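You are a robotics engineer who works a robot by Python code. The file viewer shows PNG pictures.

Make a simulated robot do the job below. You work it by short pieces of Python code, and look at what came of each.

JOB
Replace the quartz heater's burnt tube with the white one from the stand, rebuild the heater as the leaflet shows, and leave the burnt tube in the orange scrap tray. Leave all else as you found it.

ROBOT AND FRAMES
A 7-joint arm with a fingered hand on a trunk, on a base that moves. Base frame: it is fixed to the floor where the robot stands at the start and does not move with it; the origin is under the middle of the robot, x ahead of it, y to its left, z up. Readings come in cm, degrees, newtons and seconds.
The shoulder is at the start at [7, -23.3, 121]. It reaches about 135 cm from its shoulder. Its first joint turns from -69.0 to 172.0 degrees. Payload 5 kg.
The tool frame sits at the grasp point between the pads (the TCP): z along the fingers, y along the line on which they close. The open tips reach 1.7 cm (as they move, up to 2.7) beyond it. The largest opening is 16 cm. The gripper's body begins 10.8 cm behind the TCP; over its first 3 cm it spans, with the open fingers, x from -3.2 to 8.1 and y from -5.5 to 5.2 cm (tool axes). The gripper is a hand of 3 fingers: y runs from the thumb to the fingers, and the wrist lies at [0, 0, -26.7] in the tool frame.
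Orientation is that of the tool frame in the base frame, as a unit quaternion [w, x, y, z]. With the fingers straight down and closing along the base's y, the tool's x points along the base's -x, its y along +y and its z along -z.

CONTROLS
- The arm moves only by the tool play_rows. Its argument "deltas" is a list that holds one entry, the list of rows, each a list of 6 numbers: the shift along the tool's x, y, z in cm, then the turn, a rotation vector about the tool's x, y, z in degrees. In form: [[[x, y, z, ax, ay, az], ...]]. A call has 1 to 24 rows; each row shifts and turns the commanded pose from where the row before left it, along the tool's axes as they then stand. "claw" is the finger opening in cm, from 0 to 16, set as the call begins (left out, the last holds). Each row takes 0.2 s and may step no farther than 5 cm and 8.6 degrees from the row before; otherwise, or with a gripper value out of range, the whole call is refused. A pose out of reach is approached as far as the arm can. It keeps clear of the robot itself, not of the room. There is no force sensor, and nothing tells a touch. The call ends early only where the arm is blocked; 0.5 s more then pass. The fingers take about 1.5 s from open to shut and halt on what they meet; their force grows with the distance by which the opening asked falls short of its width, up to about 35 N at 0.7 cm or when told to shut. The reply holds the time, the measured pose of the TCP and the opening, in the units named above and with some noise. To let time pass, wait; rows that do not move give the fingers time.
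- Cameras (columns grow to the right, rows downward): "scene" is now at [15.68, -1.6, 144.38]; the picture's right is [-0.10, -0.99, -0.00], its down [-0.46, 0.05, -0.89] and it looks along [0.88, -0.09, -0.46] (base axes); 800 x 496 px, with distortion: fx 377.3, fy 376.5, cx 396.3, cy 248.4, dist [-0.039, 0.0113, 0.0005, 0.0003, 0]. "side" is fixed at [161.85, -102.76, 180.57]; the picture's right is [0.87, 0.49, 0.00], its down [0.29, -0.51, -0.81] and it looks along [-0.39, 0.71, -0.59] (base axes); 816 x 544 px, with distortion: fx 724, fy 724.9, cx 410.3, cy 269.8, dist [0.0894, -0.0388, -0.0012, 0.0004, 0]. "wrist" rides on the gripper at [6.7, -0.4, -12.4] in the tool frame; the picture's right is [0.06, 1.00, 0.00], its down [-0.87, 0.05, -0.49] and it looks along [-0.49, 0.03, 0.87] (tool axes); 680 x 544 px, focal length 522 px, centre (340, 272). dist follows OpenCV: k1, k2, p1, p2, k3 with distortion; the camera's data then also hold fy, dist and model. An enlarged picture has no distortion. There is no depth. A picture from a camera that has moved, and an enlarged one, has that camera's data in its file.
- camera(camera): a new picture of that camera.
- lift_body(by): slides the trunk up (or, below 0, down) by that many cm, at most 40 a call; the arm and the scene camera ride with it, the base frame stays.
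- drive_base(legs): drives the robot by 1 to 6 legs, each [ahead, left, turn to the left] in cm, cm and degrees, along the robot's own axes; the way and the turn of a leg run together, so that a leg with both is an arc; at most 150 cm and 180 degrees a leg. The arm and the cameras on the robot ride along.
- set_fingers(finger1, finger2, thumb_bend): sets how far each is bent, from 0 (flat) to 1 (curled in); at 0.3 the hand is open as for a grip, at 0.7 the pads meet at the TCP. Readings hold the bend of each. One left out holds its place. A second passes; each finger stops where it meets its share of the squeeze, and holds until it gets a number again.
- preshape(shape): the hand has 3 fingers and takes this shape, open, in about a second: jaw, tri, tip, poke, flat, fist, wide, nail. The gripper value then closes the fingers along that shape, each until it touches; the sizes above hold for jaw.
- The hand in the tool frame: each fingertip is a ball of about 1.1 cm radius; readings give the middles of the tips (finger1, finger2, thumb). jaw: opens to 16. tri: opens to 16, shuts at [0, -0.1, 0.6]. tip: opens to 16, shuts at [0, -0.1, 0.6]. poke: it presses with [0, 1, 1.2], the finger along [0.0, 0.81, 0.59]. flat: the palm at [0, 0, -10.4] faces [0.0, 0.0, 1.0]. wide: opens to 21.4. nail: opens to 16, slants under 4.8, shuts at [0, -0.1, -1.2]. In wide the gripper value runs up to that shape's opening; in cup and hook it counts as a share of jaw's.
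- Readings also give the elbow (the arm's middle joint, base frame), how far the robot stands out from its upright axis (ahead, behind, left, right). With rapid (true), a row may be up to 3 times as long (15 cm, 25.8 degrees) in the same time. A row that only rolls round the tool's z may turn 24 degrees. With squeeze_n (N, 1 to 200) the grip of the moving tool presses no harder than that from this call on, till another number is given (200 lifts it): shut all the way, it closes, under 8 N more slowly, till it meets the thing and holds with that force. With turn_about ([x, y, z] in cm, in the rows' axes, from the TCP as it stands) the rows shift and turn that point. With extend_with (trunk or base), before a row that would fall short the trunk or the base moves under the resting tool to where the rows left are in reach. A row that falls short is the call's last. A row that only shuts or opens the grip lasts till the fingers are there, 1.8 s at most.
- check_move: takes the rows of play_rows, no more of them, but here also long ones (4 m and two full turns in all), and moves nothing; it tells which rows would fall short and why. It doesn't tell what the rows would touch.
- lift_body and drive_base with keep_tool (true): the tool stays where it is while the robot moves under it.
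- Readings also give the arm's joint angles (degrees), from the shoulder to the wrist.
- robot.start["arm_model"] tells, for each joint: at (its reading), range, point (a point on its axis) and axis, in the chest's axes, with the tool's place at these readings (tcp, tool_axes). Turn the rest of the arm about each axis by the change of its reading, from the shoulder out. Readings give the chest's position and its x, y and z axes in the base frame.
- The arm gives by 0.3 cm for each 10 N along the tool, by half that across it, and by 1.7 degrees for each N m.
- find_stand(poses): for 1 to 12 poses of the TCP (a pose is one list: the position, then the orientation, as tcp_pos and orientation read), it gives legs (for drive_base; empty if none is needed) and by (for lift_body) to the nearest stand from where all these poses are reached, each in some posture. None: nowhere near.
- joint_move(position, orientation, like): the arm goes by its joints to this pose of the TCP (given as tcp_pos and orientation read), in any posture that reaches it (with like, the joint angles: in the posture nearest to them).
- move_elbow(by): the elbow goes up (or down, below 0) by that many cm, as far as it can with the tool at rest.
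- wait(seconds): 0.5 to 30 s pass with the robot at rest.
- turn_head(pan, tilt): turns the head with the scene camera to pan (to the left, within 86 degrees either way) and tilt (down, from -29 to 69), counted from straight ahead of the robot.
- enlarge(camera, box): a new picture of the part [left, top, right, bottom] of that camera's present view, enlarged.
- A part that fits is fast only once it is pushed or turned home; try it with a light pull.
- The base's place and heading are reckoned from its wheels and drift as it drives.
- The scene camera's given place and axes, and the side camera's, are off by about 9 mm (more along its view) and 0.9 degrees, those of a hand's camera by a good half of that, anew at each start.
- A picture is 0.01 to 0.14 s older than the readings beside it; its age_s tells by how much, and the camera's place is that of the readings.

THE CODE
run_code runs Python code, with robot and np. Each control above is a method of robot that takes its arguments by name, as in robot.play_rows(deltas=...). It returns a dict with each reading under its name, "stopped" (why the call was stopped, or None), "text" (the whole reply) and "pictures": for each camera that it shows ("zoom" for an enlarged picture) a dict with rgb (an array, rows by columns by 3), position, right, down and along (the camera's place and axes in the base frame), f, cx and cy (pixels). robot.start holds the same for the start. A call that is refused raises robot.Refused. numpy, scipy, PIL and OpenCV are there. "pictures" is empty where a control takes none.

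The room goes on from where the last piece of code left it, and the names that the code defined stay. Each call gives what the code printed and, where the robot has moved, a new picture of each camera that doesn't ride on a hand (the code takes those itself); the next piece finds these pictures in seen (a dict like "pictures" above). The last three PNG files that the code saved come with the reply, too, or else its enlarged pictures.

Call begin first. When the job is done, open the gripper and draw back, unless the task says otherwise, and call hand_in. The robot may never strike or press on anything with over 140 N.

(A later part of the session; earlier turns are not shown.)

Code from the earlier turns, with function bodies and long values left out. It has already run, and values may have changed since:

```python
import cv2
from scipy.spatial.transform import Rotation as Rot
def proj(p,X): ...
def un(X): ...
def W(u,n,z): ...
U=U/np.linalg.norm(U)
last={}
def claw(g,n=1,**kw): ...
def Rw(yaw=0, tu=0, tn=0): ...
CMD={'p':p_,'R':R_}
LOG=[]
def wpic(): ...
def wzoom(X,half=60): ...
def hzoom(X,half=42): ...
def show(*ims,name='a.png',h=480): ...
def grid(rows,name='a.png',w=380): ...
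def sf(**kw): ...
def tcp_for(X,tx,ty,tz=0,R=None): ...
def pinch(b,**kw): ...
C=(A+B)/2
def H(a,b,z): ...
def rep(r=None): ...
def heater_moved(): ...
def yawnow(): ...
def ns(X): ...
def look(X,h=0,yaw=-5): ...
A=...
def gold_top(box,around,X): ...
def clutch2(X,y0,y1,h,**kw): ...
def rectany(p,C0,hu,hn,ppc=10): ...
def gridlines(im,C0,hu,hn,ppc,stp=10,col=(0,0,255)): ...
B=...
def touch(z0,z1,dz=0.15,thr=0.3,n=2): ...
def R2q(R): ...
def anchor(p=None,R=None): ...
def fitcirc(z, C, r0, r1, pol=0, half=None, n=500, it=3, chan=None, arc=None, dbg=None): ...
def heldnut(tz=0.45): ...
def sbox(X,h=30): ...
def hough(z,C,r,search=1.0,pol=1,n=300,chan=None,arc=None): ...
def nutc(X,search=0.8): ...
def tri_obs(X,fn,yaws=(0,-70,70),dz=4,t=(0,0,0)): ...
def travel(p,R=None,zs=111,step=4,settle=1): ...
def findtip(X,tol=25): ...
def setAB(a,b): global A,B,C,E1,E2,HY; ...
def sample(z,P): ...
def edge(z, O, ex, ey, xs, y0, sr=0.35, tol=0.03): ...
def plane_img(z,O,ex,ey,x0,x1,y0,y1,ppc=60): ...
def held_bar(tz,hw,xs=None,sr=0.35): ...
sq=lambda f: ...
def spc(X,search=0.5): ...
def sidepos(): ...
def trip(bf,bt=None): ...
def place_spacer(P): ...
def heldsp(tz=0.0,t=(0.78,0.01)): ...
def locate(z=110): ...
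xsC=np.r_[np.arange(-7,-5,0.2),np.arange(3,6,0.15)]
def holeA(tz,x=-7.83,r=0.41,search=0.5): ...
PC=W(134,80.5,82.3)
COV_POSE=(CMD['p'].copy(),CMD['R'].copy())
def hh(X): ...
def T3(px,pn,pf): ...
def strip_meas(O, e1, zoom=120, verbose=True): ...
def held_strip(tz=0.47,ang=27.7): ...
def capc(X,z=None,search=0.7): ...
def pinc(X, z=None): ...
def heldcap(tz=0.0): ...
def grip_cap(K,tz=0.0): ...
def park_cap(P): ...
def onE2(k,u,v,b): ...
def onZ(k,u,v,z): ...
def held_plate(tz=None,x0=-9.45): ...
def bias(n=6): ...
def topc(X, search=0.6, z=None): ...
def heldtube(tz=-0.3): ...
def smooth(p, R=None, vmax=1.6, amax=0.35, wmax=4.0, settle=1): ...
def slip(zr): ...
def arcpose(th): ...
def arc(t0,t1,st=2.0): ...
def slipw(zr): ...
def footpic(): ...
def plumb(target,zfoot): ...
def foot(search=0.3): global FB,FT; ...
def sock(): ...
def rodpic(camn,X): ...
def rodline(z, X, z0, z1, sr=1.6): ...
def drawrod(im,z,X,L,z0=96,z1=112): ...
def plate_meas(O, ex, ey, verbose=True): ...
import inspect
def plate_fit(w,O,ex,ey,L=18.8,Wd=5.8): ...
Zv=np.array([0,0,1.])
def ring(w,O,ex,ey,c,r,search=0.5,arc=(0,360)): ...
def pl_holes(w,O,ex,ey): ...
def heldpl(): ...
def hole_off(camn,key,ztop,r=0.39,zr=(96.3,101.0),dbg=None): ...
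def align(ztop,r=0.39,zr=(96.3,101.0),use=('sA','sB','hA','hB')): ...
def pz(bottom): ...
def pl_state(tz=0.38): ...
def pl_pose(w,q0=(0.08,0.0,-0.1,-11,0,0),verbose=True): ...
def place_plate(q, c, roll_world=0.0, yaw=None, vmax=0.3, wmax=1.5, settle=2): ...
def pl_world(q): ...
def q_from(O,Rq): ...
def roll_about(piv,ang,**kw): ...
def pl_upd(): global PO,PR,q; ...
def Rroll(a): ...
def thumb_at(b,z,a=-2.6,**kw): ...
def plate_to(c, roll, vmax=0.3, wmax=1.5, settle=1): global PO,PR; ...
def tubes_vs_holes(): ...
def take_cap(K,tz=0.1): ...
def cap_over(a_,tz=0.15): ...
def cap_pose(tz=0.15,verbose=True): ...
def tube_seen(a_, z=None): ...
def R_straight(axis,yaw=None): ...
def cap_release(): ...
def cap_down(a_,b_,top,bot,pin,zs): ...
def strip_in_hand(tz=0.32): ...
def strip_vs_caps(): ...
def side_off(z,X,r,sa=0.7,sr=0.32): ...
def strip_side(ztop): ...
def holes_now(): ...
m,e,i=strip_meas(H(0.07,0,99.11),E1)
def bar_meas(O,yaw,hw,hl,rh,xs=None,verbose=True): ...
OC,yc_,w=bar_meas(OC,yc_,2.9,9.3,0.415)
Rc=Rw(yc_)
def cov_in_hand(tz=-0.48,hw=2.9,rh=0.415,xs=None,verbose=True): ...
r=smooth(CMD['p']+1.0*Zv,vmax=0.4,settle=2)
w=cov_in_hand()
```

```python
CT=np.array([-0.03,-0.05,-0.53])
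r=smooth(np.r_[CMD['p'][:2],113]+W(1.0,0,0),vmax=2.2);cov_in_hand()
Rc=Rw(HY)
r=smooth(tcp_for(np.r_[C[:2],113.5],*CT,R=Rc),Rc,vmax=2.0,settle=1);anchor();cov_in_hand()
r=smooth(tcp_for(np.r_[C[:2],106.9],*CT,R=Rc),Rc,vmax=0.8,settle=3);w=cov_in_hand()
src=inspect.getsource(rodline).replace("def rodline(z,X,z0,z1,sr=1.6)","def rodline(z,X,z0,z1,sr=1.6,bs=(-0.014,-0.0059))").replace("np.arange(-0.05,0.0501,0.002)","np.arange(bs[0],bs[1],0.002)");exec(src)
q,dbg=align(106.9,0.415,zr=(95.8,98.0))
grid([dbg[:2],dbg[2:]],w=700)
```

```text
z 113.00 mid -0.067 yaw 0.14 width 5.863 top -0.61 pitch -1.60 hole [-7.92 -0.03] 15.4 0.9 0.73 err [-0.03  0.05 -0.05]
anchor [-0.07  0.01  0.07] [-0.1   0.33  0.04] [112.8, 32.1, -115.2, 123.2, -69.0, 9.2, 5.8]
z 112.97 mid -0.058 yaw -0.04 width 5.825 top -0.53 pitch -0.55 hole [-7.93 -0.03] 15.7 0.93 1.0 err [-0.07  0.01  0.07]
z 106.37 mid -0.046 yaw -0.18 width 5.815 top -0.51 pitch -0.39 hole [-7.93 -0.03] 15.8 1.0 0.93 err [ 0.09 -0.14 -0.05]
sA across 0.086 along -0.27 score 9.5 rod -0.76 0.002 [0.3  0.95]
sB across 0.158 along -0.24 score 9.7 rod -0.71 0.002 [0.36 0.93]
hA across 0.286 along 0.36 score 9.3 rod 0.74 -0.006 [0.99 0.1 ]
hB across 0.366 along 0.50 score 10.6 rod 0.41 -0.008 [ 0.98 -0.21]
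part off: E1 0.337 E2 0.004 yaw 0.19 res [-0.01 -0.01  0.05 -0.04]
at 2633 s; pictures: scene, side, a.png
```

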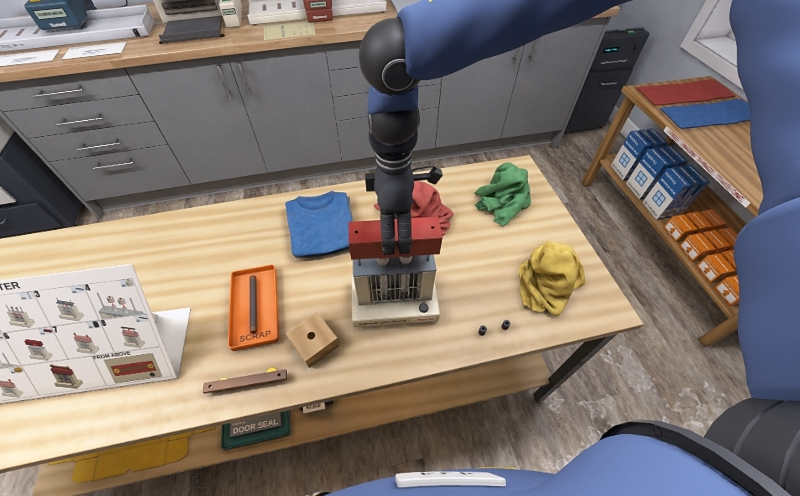

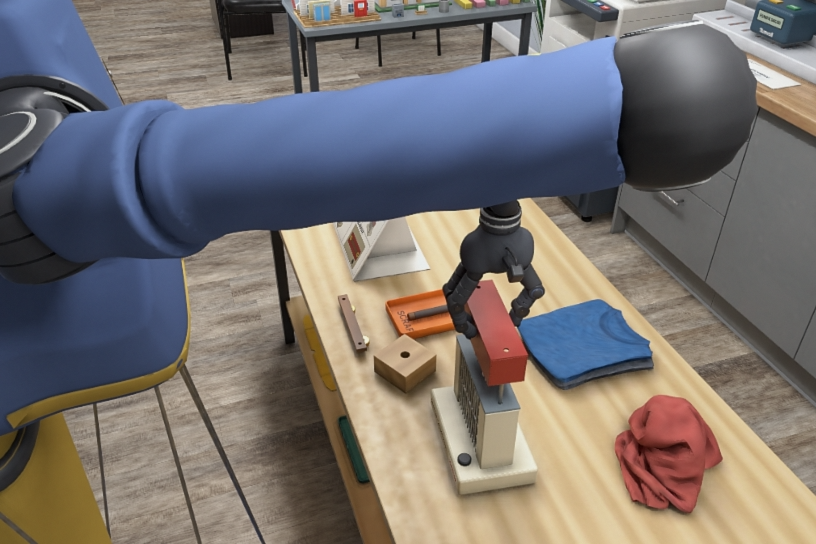

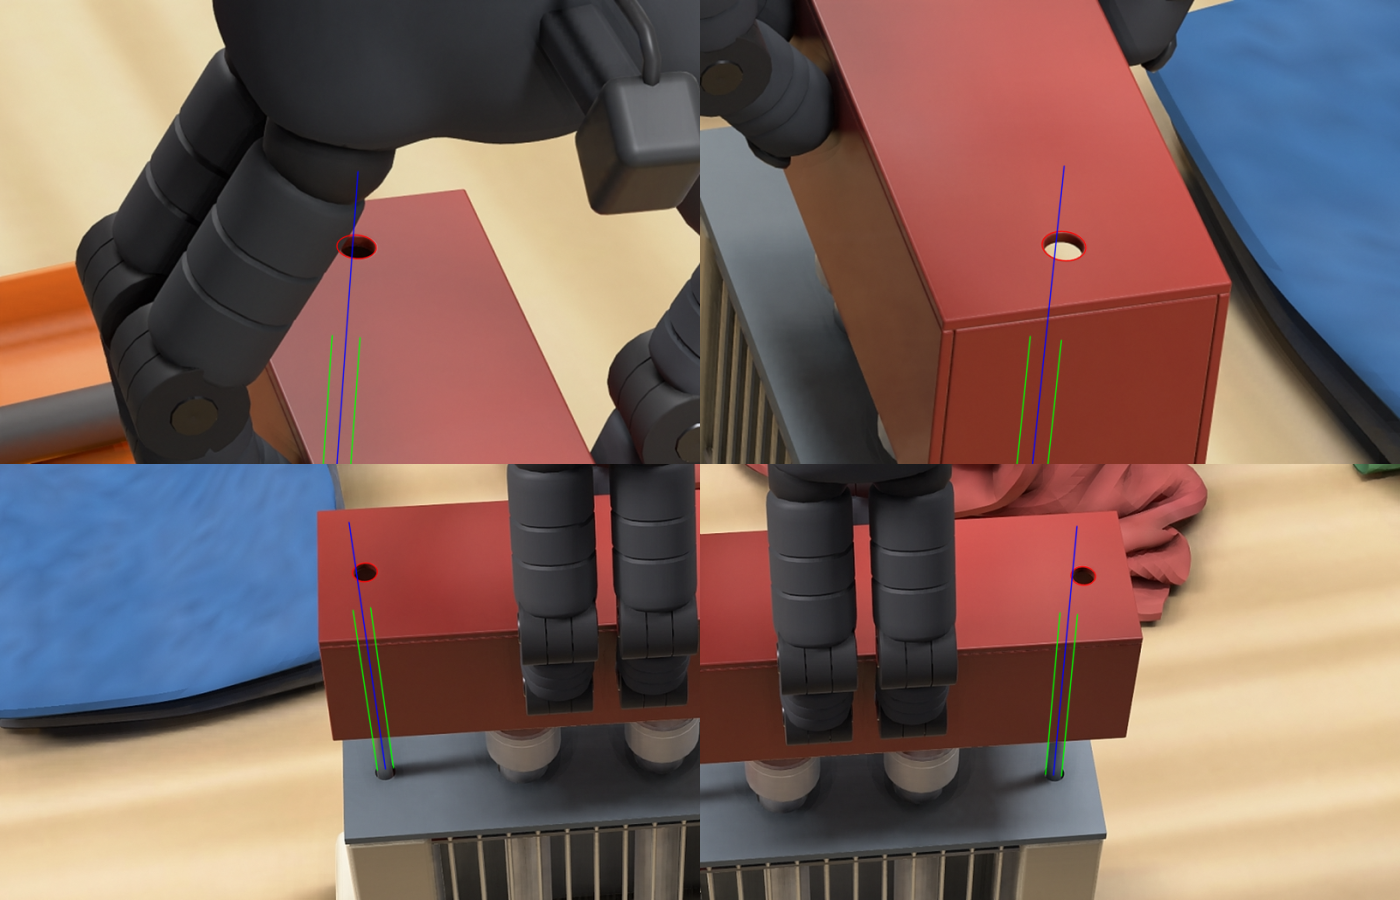

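```python
def correct(q,dz=0.0,gain=1.0):
    Rz=Rot.from_euler('z',-gain*q[2],degrees=True).as_matrix()
    return smooth(CMD['p']-gain*(q[0]*E1+q[1]*E2)+dz*Zv,Rz@CMD['R'],vmax=0.25,settle=3)
r=correct(q,-0.3);cov_in_hand();q,dbg=align(106.6,0.415,zr=(95.8,97.7))
r=correct(q,-0.4,0.7);cov_in_hand();q,dbg=align(106.2,0.415,zr=(95.8,97.3))
grid([dbg[:2],dbg[2:]],w=700)
```

```text
z 106.07 mid -0.047 yaw -0.18 width 5.814 top -0.51 pitch -0.39 hole [-7.93 -0.03] 15.3 1.0 0.93 err [ 0.06  0.07 -0.1 ]
sA across -0.106 along 0.10 score 9.9 rod -0.76 0.002 [0.3  0.95]
sB across -0.050 along 0.13 score 9.5 rod -0.71 0.002 [0.36 0.93]
hA across -0.098 along 0.35 score 9.2 rod 0.72 -0.008 [0.99 0.1 ]
hB across -0.002 along 0.37 score 10.8 rod 0.40 -0.008 [ 0.98 -0.21]
part off: E1 -0.048 E2 -0.072 yaw 0.21 res [-0.   -0.01  0.04 -0.04]
z 105.67 mid -0.048 yaw -0.16 width 5.819 top -0.52 pitch -0.51 hole [-7.93 -0.03] 16.0 1.0 0.9 err [ 0.13 -0.1  -0.04]
sA across 0.062 along 0.13 score 10.3 rod -0.76 0.002 [0.3  0.95]
sB across -0.018 along 0.09 score 9.5 rod -0.71 0.002 [0.36 0.93]
hA across -0.058 along 0.51 score 9.2 rod 0.73 -0.008 [0.99 0.1 ]
hB across 0.038 along 0.41 score 10.5 rod 0.40 -0.008 [ 0.98 -0.21]
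part off: E1 -0.014 E2 0.019 yaw -0.33 res [-0.01 -0.01  0.05 -0.05]
at 2636 s; pictures: scene, side, a.png
```

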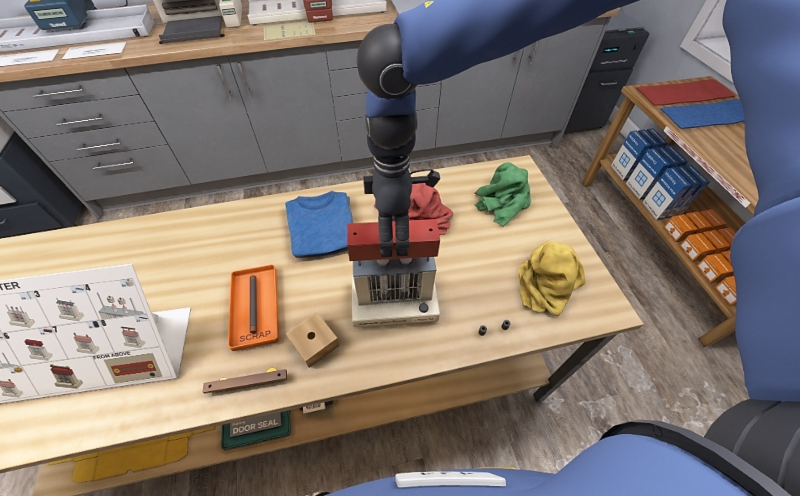

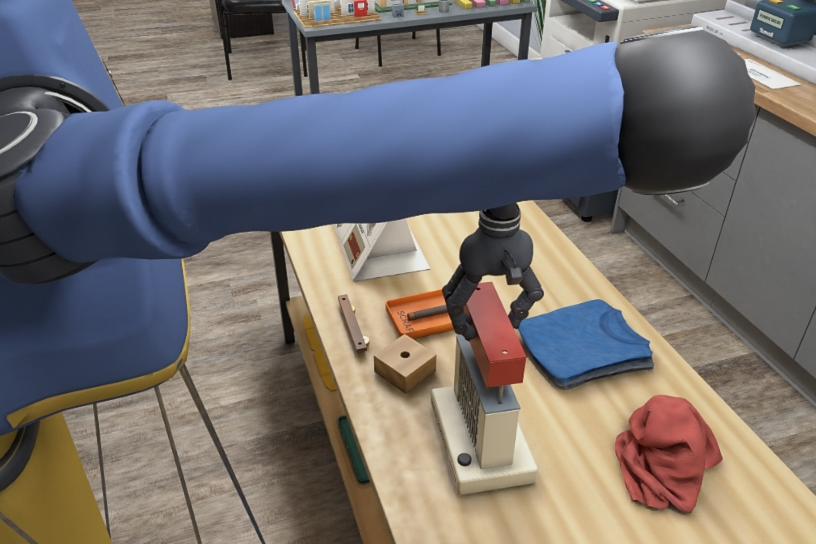

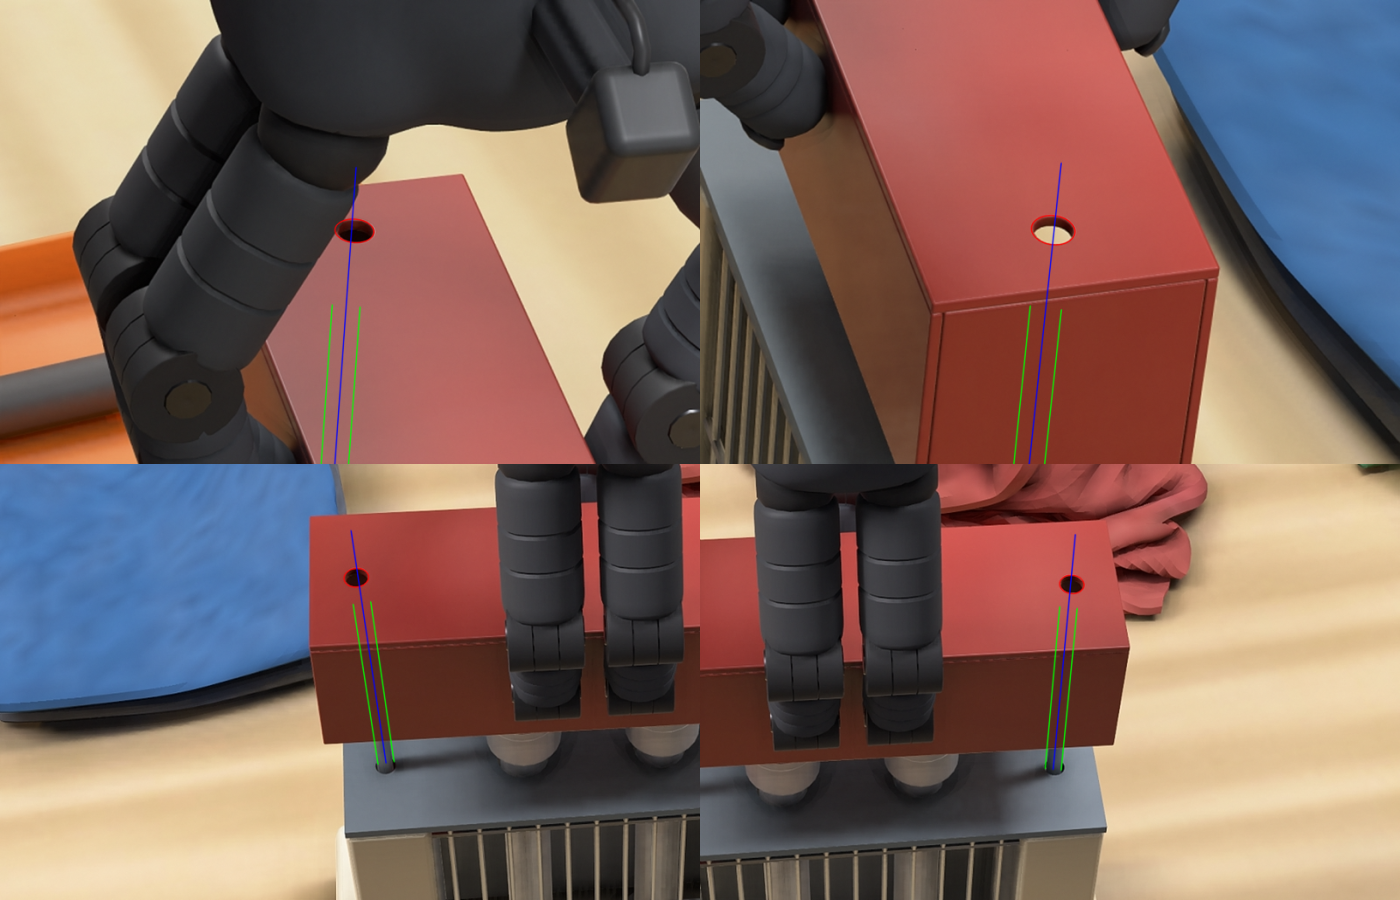

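```python
r=correct(q,0.0,0.4)
PXY=CMD['p'].copy()
def cov_to(ztops,dxy=np.zeros(3)):
    for zt in ztops:
        r=smooth(np.r_[(PXY+dxy)[:2],zt-0.53],vmax=0.25,settle=1);w=cov_in_hand()
        m,yw,top,pitch,c=last['cov']
        if abs(top+0.52)>0.13 or abs(pitch+0.45)>1.6 or LOG[-1][2]>0.3: print('STOP');return False
    return True
ok=cov_to((105.9,105.65,105.4,105.1,104.75,104.45))
grid([[wzoom(A,40),sbox(A+Zv,18),sbox(B+Zv,18)],[wpic(),hzoom(A,14),hzoom(B,14)]],w=600)
```

```text
z 105.37 mid -0.047 yaw -0.17 width 5.817 top -0.51 pitch -0.45 hole [-7.93 -0.03] 15.5 1.0 0.87 err [-0.06  0.06 -0.03]
z 105.12 mid -0.048 yaw -0.16 width 5.820 top -0.52 pitch -0.53 hole [-7.93 -0.02] 15.9 1.0 0.9 err [ 0.    0.11 -0.04]
z 104.87 mid -0.048 yaw -0.31 width 5.821 top -0.52 pitch -1.36 hole [-8.06 -0.  ] 14.8 1.0 0.87 err [ 0.06  0.06 -0.11]
z 104.57 mid -0.046 yaw -0.32 width 5.822 top -0.53 pitch -1.13 hole [-8.01 -0.  ] 14.8 0.97 0.87 err [-0.01  0.05 -0.04]
z 104.22 mid -0.052 yaw -0.19 width 5.809 top -0.50 pitch -0.58 hole [-7.96 -0.02] 10.8 1.0 0.87 err [-0.08  0.07 -0.01]
z 103.92 mid -0.052 yaw -0.38 width 5.822 top -0.53 pitch -1.27 hole [-8.03  0.03] 10.4 1.0 0.8 err [ 0.1   0.06 -0.06]
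at 2642 s; pictures: scene, side, a.png
```

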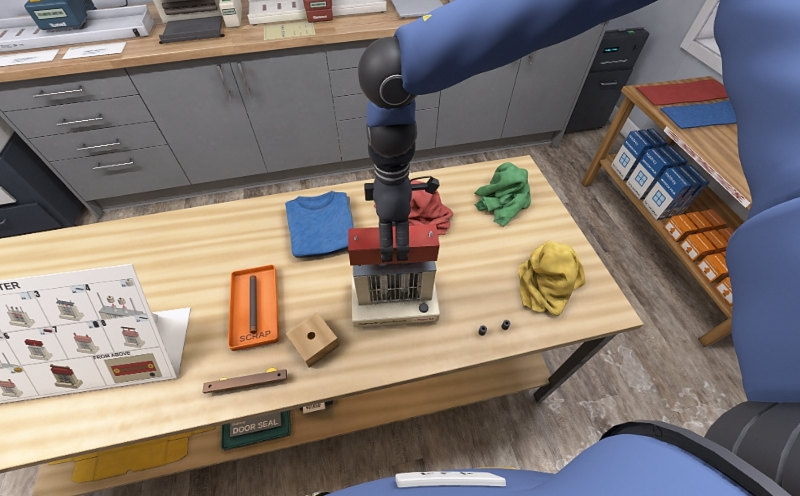

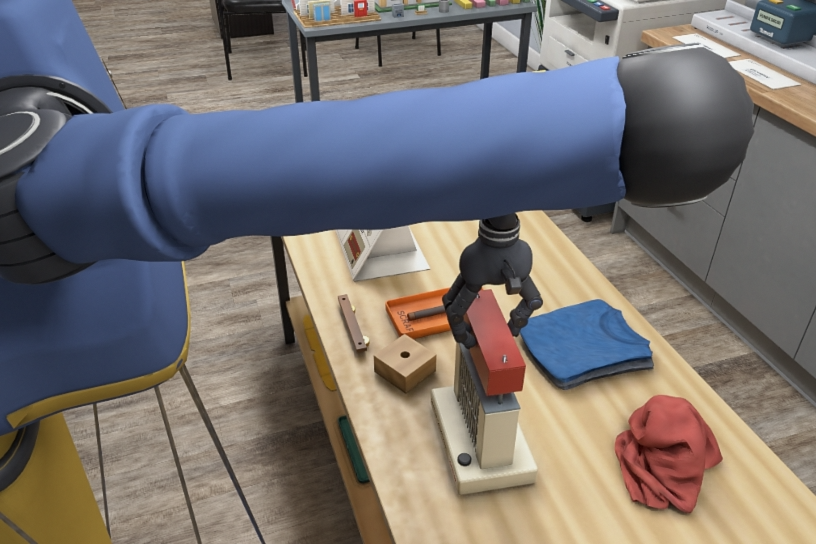

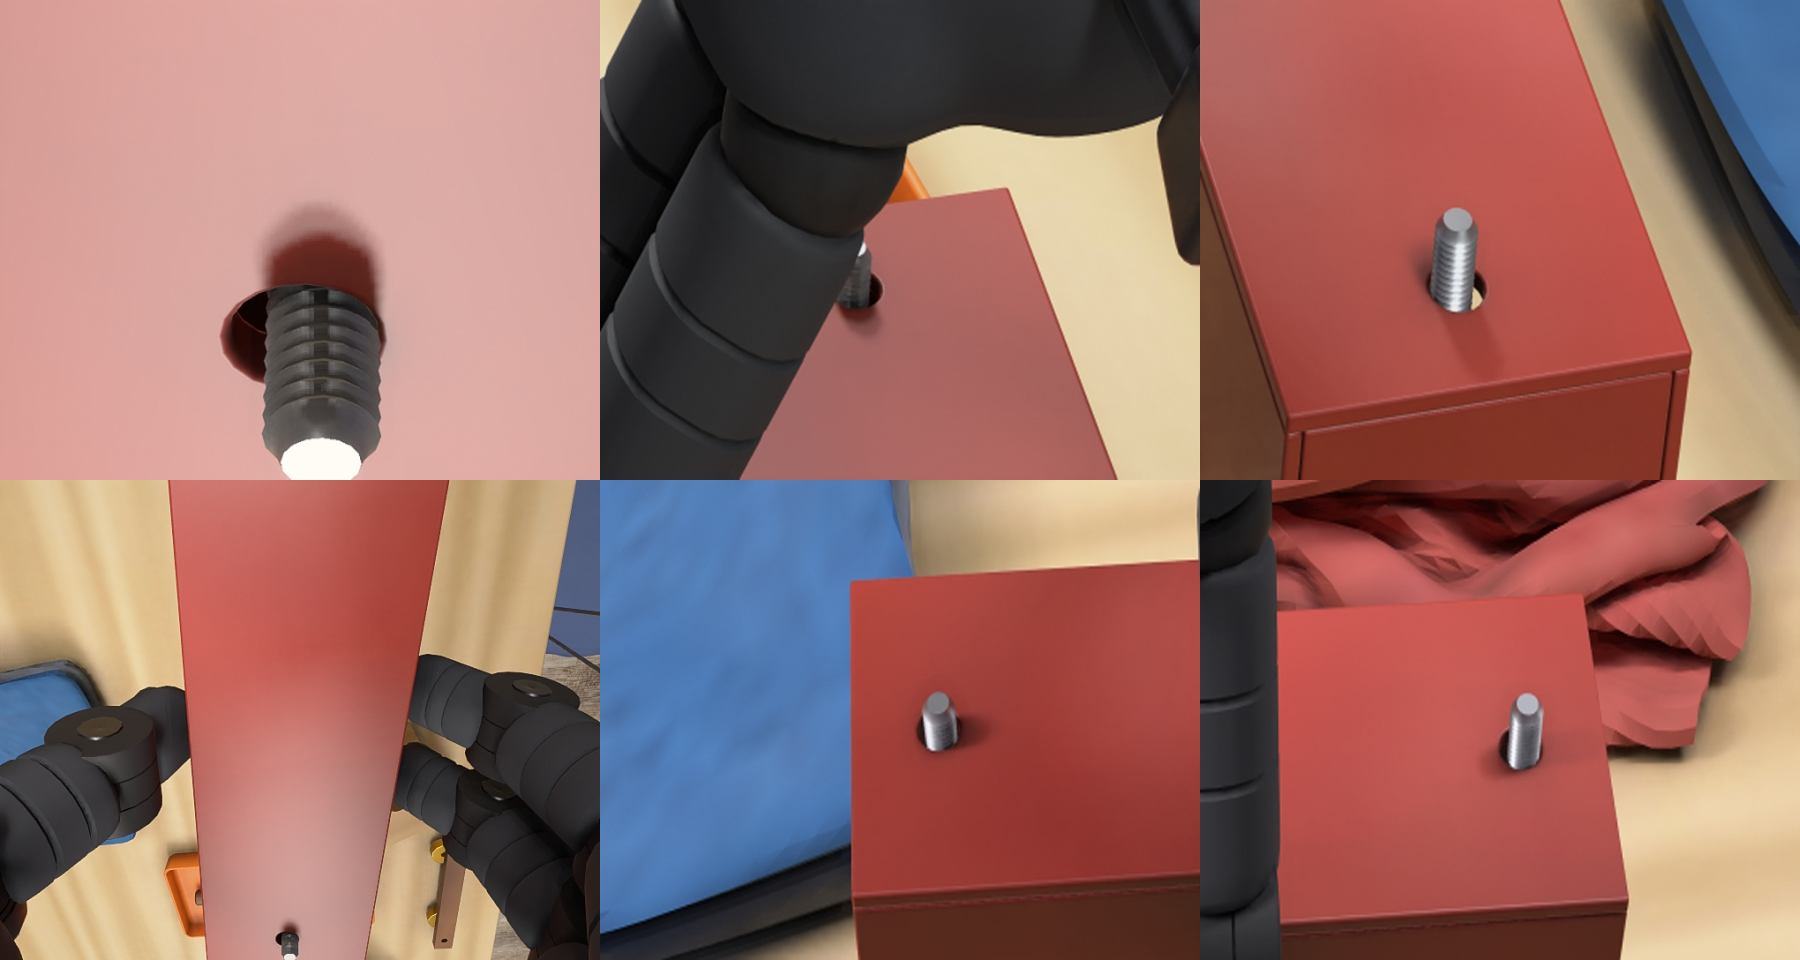

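```python
dxy=-0.12*E2+0.06*E1
ok=cov_to((104.45,104.25,104.05,103.85,103.6),dxy)
a=[wzoom(A-1.5*Zv,40),sbox(B-Zv,18),hzoom(B-Zv,14)]
if ok: ok=cov_to((103.1,102.6,102.1,101.6,101.2,100.9),dxy)
grid([a,[wpic(),sbox(H(0,0,98),45),hzoom(H(0,0,98),40)]],w=600)
```

```text
z 103.92 mid -0.058 yaw -0.25 width 5.823 top -0.53 pitch -1.03 hole [-7.94 -0.01] 11.0 0.9 0.83 err [ 0.02  0.02 -0.09]
z 103.72 mid -0.067 yaw -0.35 width 5.809 top -0.50 pitch 1.11 hole [-7.69 -0.02] 10.7 0.97 0.9 err [ 0.01 -0.   -0.02]
z 103.52 mid -0.069 yaw -0.34 width 5.812 top -0.50 pitch 0.10 hole [-7.82 -0.01] 10.6 1.0 0.9 err [-0.1  -0.03 -0.04]
z 103.32 mid -0.077 yaw -0.49 width 5.810 top -0.50 pitch 0.25 hole [-7.81 -0.02] 10.7 0.97 0.97 err [ 0.01 -0.13 -0.18]
z 103.07 mid -0.075 yaw -0.24 width 5.794 top -0.47 pitch 0.33 hole [-7.83 -0.02] 10.7 0.93 0.93 err [-0.02  0.03 -0.07]
z 102.57 mid -0.075 yaw -0.41 width 5.799 top -0.48 pitch 0.00 hole [-7.85 -0.02] 9.8 1.0 0.93 err [-0.08  0.03 -0.05]
z 102.07 mid -0.076 yaw -0.32 width 5.799 top -0.48 pitch 0.21 hole [-7.82 -0.01] 9.9 1.0 0.97 err [ 0.01 -0.06 -0.03]
z 101.57 mid -0.077 yaw -0.20 width 5.799 top -0.48 pitch 0.27 hole [-7.81 -0.02] 10.1 0.93 0.93 err [-0.19 -0.07  0.05]
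z 101.07 mid -0.076 yaw -0.23 width 5.791 top -0.46 pitch 0.37 hole [-7.8  -0.03] 9.7 0.97 1.0 err [-0.06 -0.04  0.07]
z 100.67 mid -0.079 yaw -0.22 width 5.786 top -0.45 pitch 0.45 hole [-7.79 -0.02] 9.7 0.93 1.0 err [-0.03  0.03  0.14]
z 100.37 mid -0.074 yaw -0.31 width 5.786 top -0.45 pitch 0.29 hole [-7.82 -0.02] 10.2 0.97 1.0 err [ 0.1   0.08 -0.07]
at 2652 s; pictures: scene, side, a.png
```

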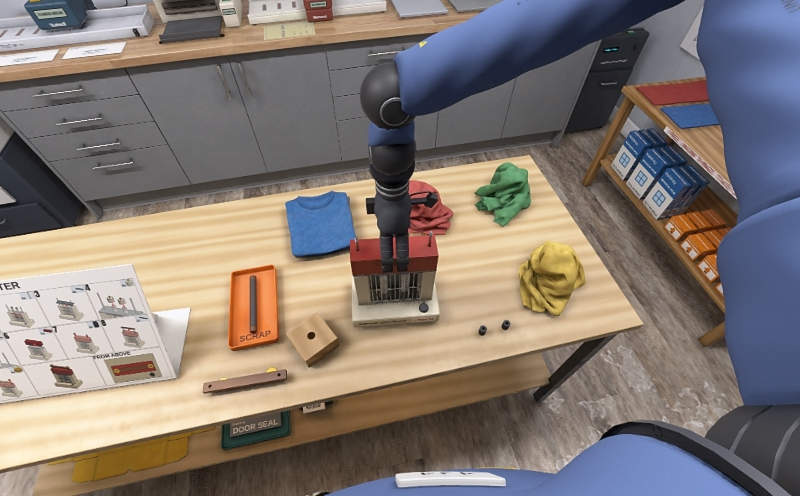

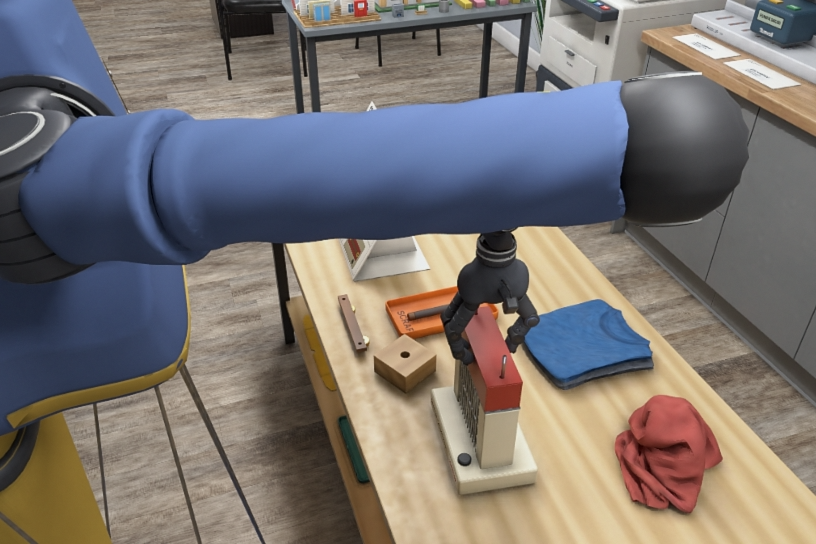

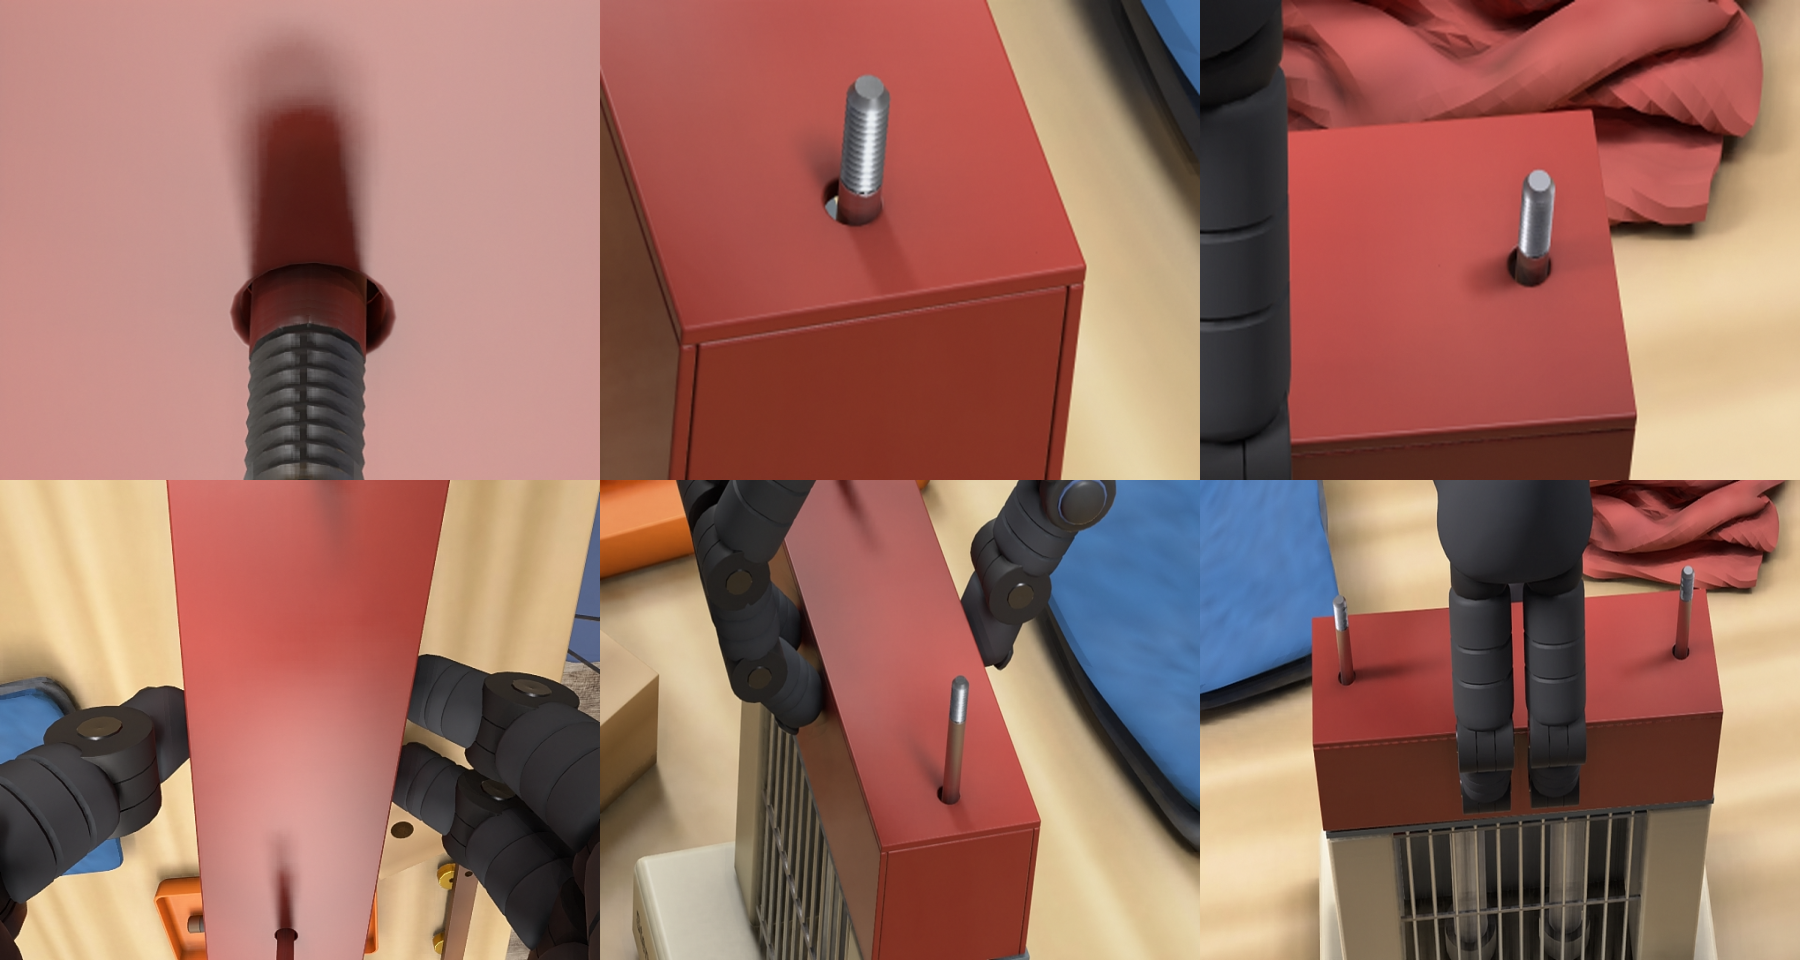

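```python
dxy=-0.03*E2+0.06*E1
r=smooth(np.r_[(PXY+dxy)[:2],100.32],Rot.from_euler('z',0.25,degrees=True).as_matrix()@CMD['R'],vmax=0.2,settle=2);cov_in_hand()
r=smooth(CMD['p']-0.13*Zv,vmax=0.2,settle=2);cov_in_hand()
for gq in (5.7,6.2,7.5):
    r=claw(gq,4);cov_in_hand()
r=smooth(H(0,0,109),Rw(HY),vmax=1.2,settle=2)
O_,y_,w=bar_meas(H(0,0,100.68),HY,2.9,9.3,0.415);print(hh(O_),heater_moved())
grid([[w,sbox(H(0,0,96),50),hzoom(H(0,0,96),40)]],w=630)
```

```text
z 100.32 mid -0.074 yaw -0.29 width 5.785 top -0.45 pitch 0.51 hole [-7.78 -0.02] 10.0 1.0 0.93 err [ 0.08  0.05 -0.07]
z 100.19 mid -0.074 yaw -0.25 width 5.795 top -0.47 pitch 0.82 hole [-7.74 -0.02] 10.0 1.0 1.0 err [-0.01 -0.08  0.04]
z 100.19 mid -0.048 yaw -0.23 width 5.817 top -0.51 pitch 0.66 hole [-7.75  0.  ] 10.2 0.93 0.97 err [-0.03 -0.04  0.02]
z 100.19 mid -0.048 yaw -0.23 width 5.815 top -0.51 pitch 0.78 hole [-7.77  0.01] 9.9 0.87 1.0 err [-0.03 -0.04  0.01]
z 100.19 mid -0.048 yaw -0.24 width 5.815 top -0.51 pitch 0.78 hole [-7.77  0.  ] 10.1 0.9 1.0 err [-0.03 -0.04  0.01]
bar (2.966, 0.25, 1.0) (-2.884, 0.25, 0.93) mid 0.041 yaw 0.25 width 5.850 hole A [-8.08 -0.01] 10.0
[ -0.27   0.04 100.68] 0
at 2660 s; pictures: scene, side, a.png
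```

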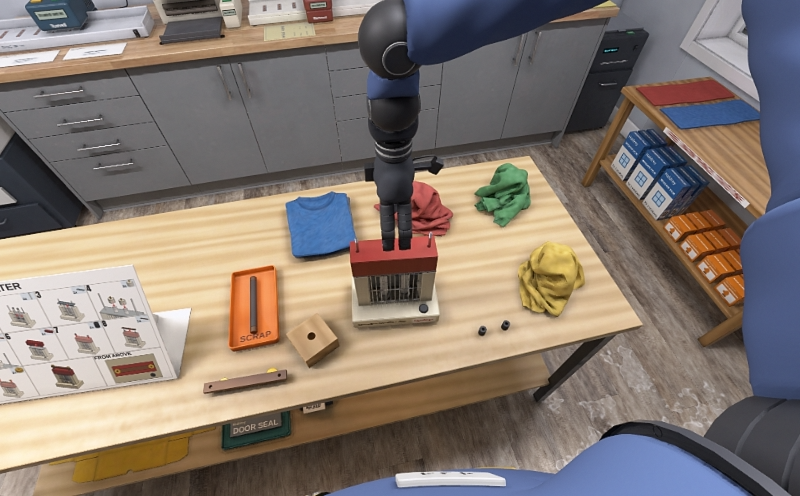

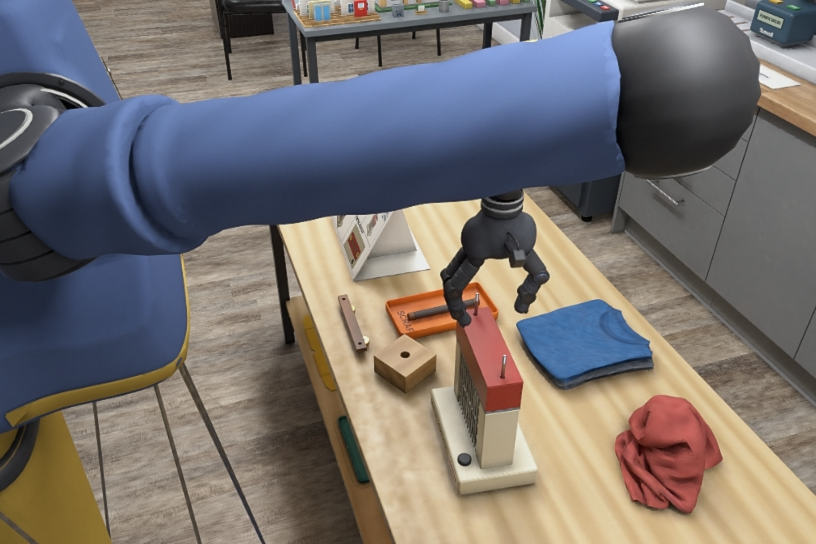

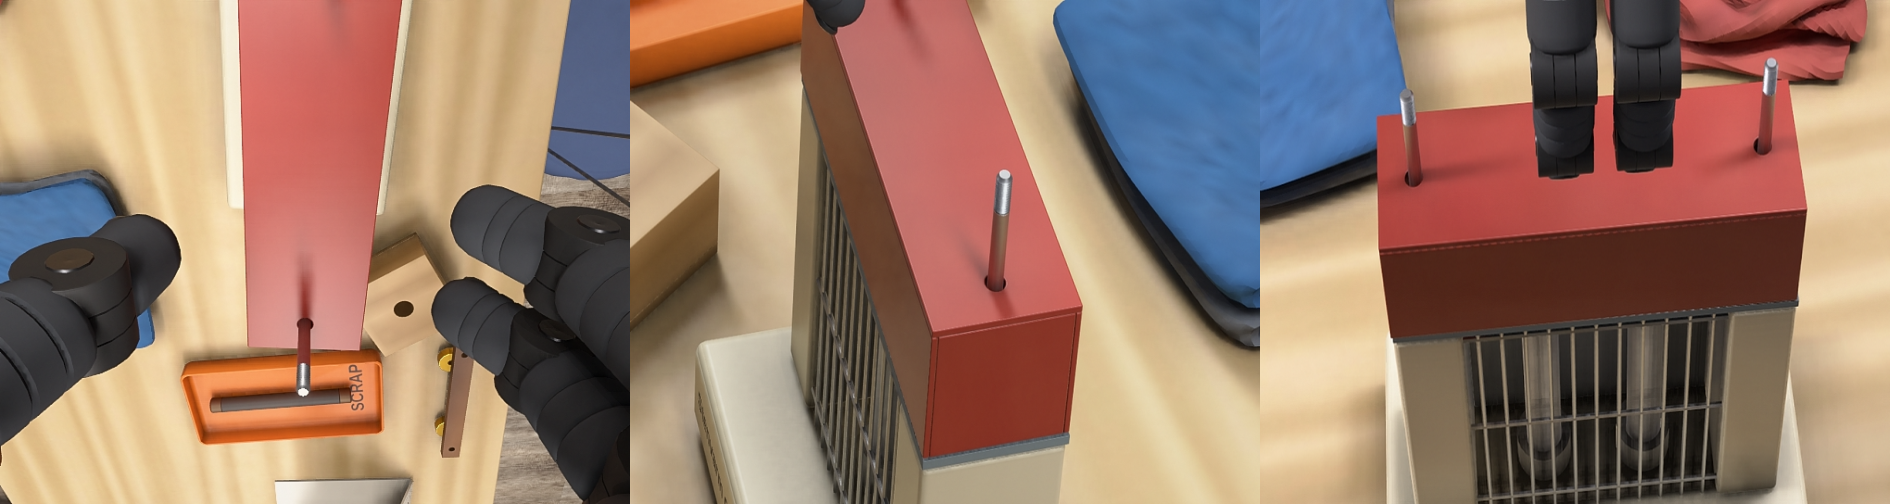

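```python
claw(8,3);locate()
PS1=W(130.05,59.93,79.05);PS2=W(136.41,59.95,79.05)
Rp_=Rw(HY)
travel(tcp_for(PS1,0.78,0.01,6,Rp_),Rp_,zs=110);anchor()
sf(finger1=0.62,thumb_bend=0.62,finger2=0.6)
c=spc(PS1);print(un(c[0]),c[1:3])
show(wpic(),c[3])
```

```text
A [102.64  74.42 105.46] B [118.07  72.19 105.46] yaw -8.21 len 15.6
anchor [ 0.07 -0.04 -0.01] [0.08 0.14 0.  ] [92.3, 52.5, -129.9, 127.7, -57.6, -21.2, -14.2]
{'finger1': 0.62, 'thumb_bend': 0.62, 'finger2': 0.6} 2670.8 [0.62, 0.6, 0.62] [[1.5, 2.75, 0.65], [-1.48, 3.13, 0.6], [0.03, -2.8, 0.48]] err [ 0.07 -0.04 -0.01]
[130.03  59.76  79.05] (0.42, 0.82)
at 2671 s; pictures: scene, side, a.png
```

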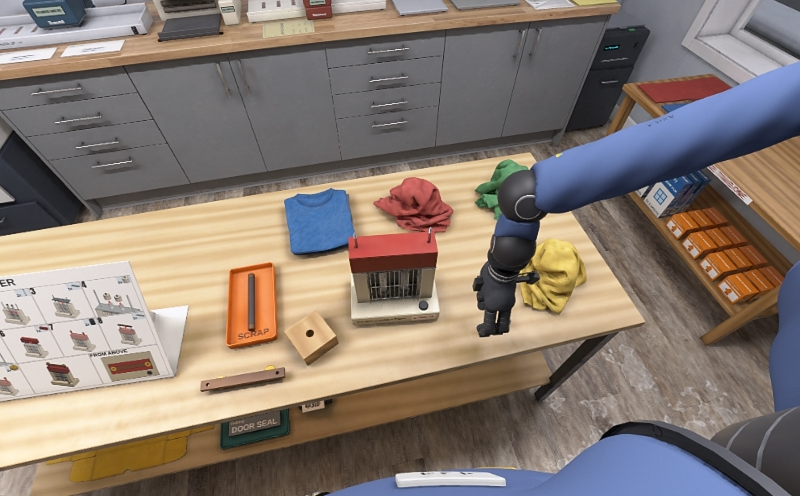

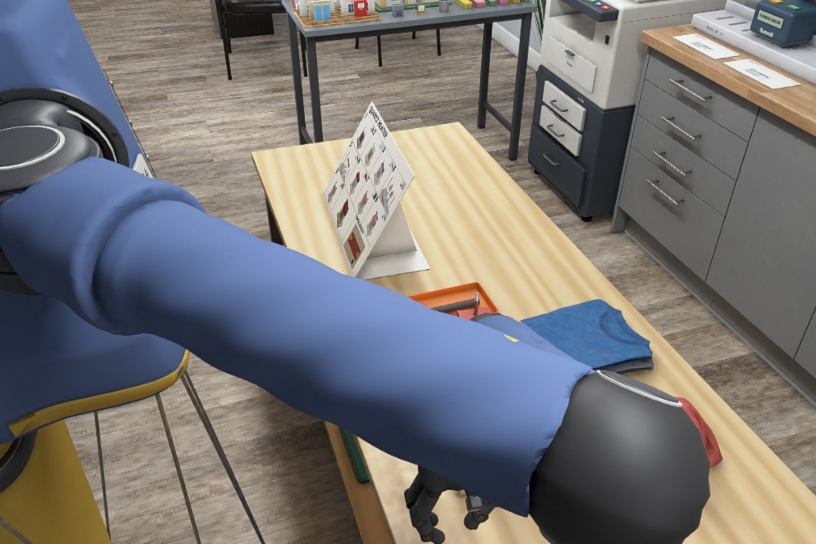

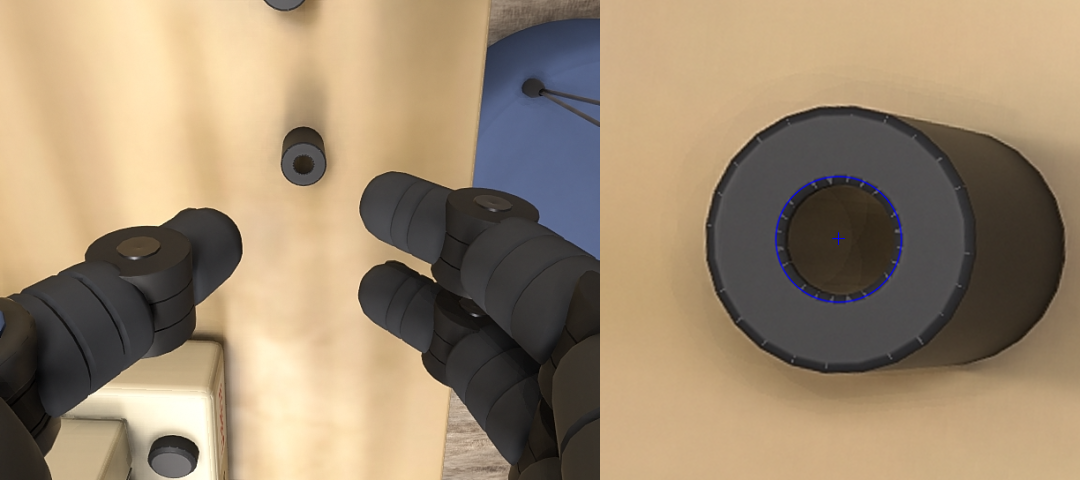

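```python
def sp_pose(tz=0.0,verbose=True,g=(0.78,0.01)):
    R=CMD['R'];X=CMD['p']+R@np.array([g[0],g[1],tz]);z=wzoom(X+0.8*R[:,2],75);x,y=R[:,0],R[:,1]
    z2=dict(z);z2['rgb']=(np.sqrt(z['rgb']/255.)*255).astype(np.uint8)
    ct,s1=ring(z2,X,x,y,(0,0),0.42,0.35)
    cb,s2=ring(z2,X+2.25*R[:,2],x,y,ct,0.9,0.35,arc=(-75,20))
    top=np.array([g[0]+ct[0],g[1]+ct[1],tz]);bot=np.array([g[0]+cb[0],g[1]+cb[1],tz+2.25])
    if verbose: print('top',top.round(2),'bot',bot.round(2),np.round([s1,s2],1),'tilt x %.1f y %.1f'%tuple(np.degrees((top-bot)[:2]/2.25)))
    im=z2['rgb'].copy();th=np.radians(np.arange(0,361,10))
    for c,r in ((top,0.42),(top,0.9),(bot,0.9)):
        P=CMD['p']+R@c+r*np.cos(th)[:,None]*x+r*np.sin(th)[:,None]*y;cv2.polylines(im,[(proj(z,P)*16).astype(np.int32)],True,(255,0,0),1,cv2.LINE_AA,4)
    return top,bot,im
def take_spacer(S):
    R=CMD['R']
    smooth(tcp_for(S,0.78,0.01,2.8,R),vmax=1.0,settle=2);S=spc(S)[0]
    r=smooth(tcp_for(S,0.78,0.01,0.0,R),vmax=0.5,settle=2);rep(r);top,bot,im=sp_pose()
    for k in range(3):
        d=top[:2]-[0.78,0.01]
        if np.abs(d).max()<0.06: break
        smooth(CMD['p']+R@np.r_[d*0.8,0],vmax=0.2,settle=2);top,bot,im=sp_pose()
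    for b_ in (0.645,0.657,0.668,0.676):
        r=pinch(b_);rep(r);top,bot,im=sp_pose()
    r=smooth(CMD['p']+0.8*Zv,vmax=0.3,settle=2);return sp_pose()
top,bot,im=take_spacer(c[0])
show(wpic(),im)
```

```text
2675.0 z 79.05 [0.62, 0.6, 0.62] 4.18 [[1.57, 2.64, 0.66], [-1.48, 3.01, 0.65], [0.03, -2.8, 0.48]] [-0.13 -0.04  0.09] [0.08 0.14 0.  ]
top [0.76 0.03 0.  ] bot [0.76 0.02 2.25] [ 8.1 11.2] tilt x 0.2 y 0.4
2675.9 z 79.05 [0.64, 0.6, 0.64] 3.45 [[1.52, 2.29, 0.62], [-1.48, 3.01, 0.65], [0.0, -2.41, 0.47]] [-0.13 -0.04  0.09] [0.08 0.14 0.  ]
top [0.82 0.02 0.  ] bot [0.76 0.03 2.25] [ 8.1 11.1] tilt x 1.4 y -0.2
2676.8 z 79.05 [0.65, 0.6, 0.65] 3.08 [[1.5, 2.16, 0.58], [-1.48, 3.01, 0.65], [-0.09, -2.2, 0.53]] [-0.14 -0.03  0.09] [0.08 0.14 0.  ]
top [0.77 0.04 0.  ] bot [0.76 0.03 2.25] [ 8. 11.] tilt x 0.2 y 0.4
2677.7 z 79.05 [0.66, 0.6, 0.66] 2.73 [[1.51, 1.89, 0.57], [-1.48, 3.01, 0.65], [-0.06, -1.96, 0.51]] [-0.14 -0.03  0.09] [0.08 0.14 0.  ]
top [0.77 0.04 0.  ] bot [0.76 0.03 2.25] [ 8.1 11. ] tilt x 0.2 y 0.4
2679.0 z 79.05 [0.67, 0.6, 0.68] 2.2 [[1.52, 1.72, 0.74], [-1.48, 3.01, 0.65], [0.03, -1.72, 0.48]] [-0.14 -0.03  0.11] [0.08 0.14 0.  ]
top [0.83 0.04 0.  ] bot [0.78 0.04 2.25] [ 8.2 10.9] tilt x 1.2 y 0.0
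top [ 0.64 -0.2   0.  ] bot [0.71 0.07 2.25] [7.5 9.1] tilt x -1.8 y -6.9
at 2681 s; pictures: scene, side, a.png
```

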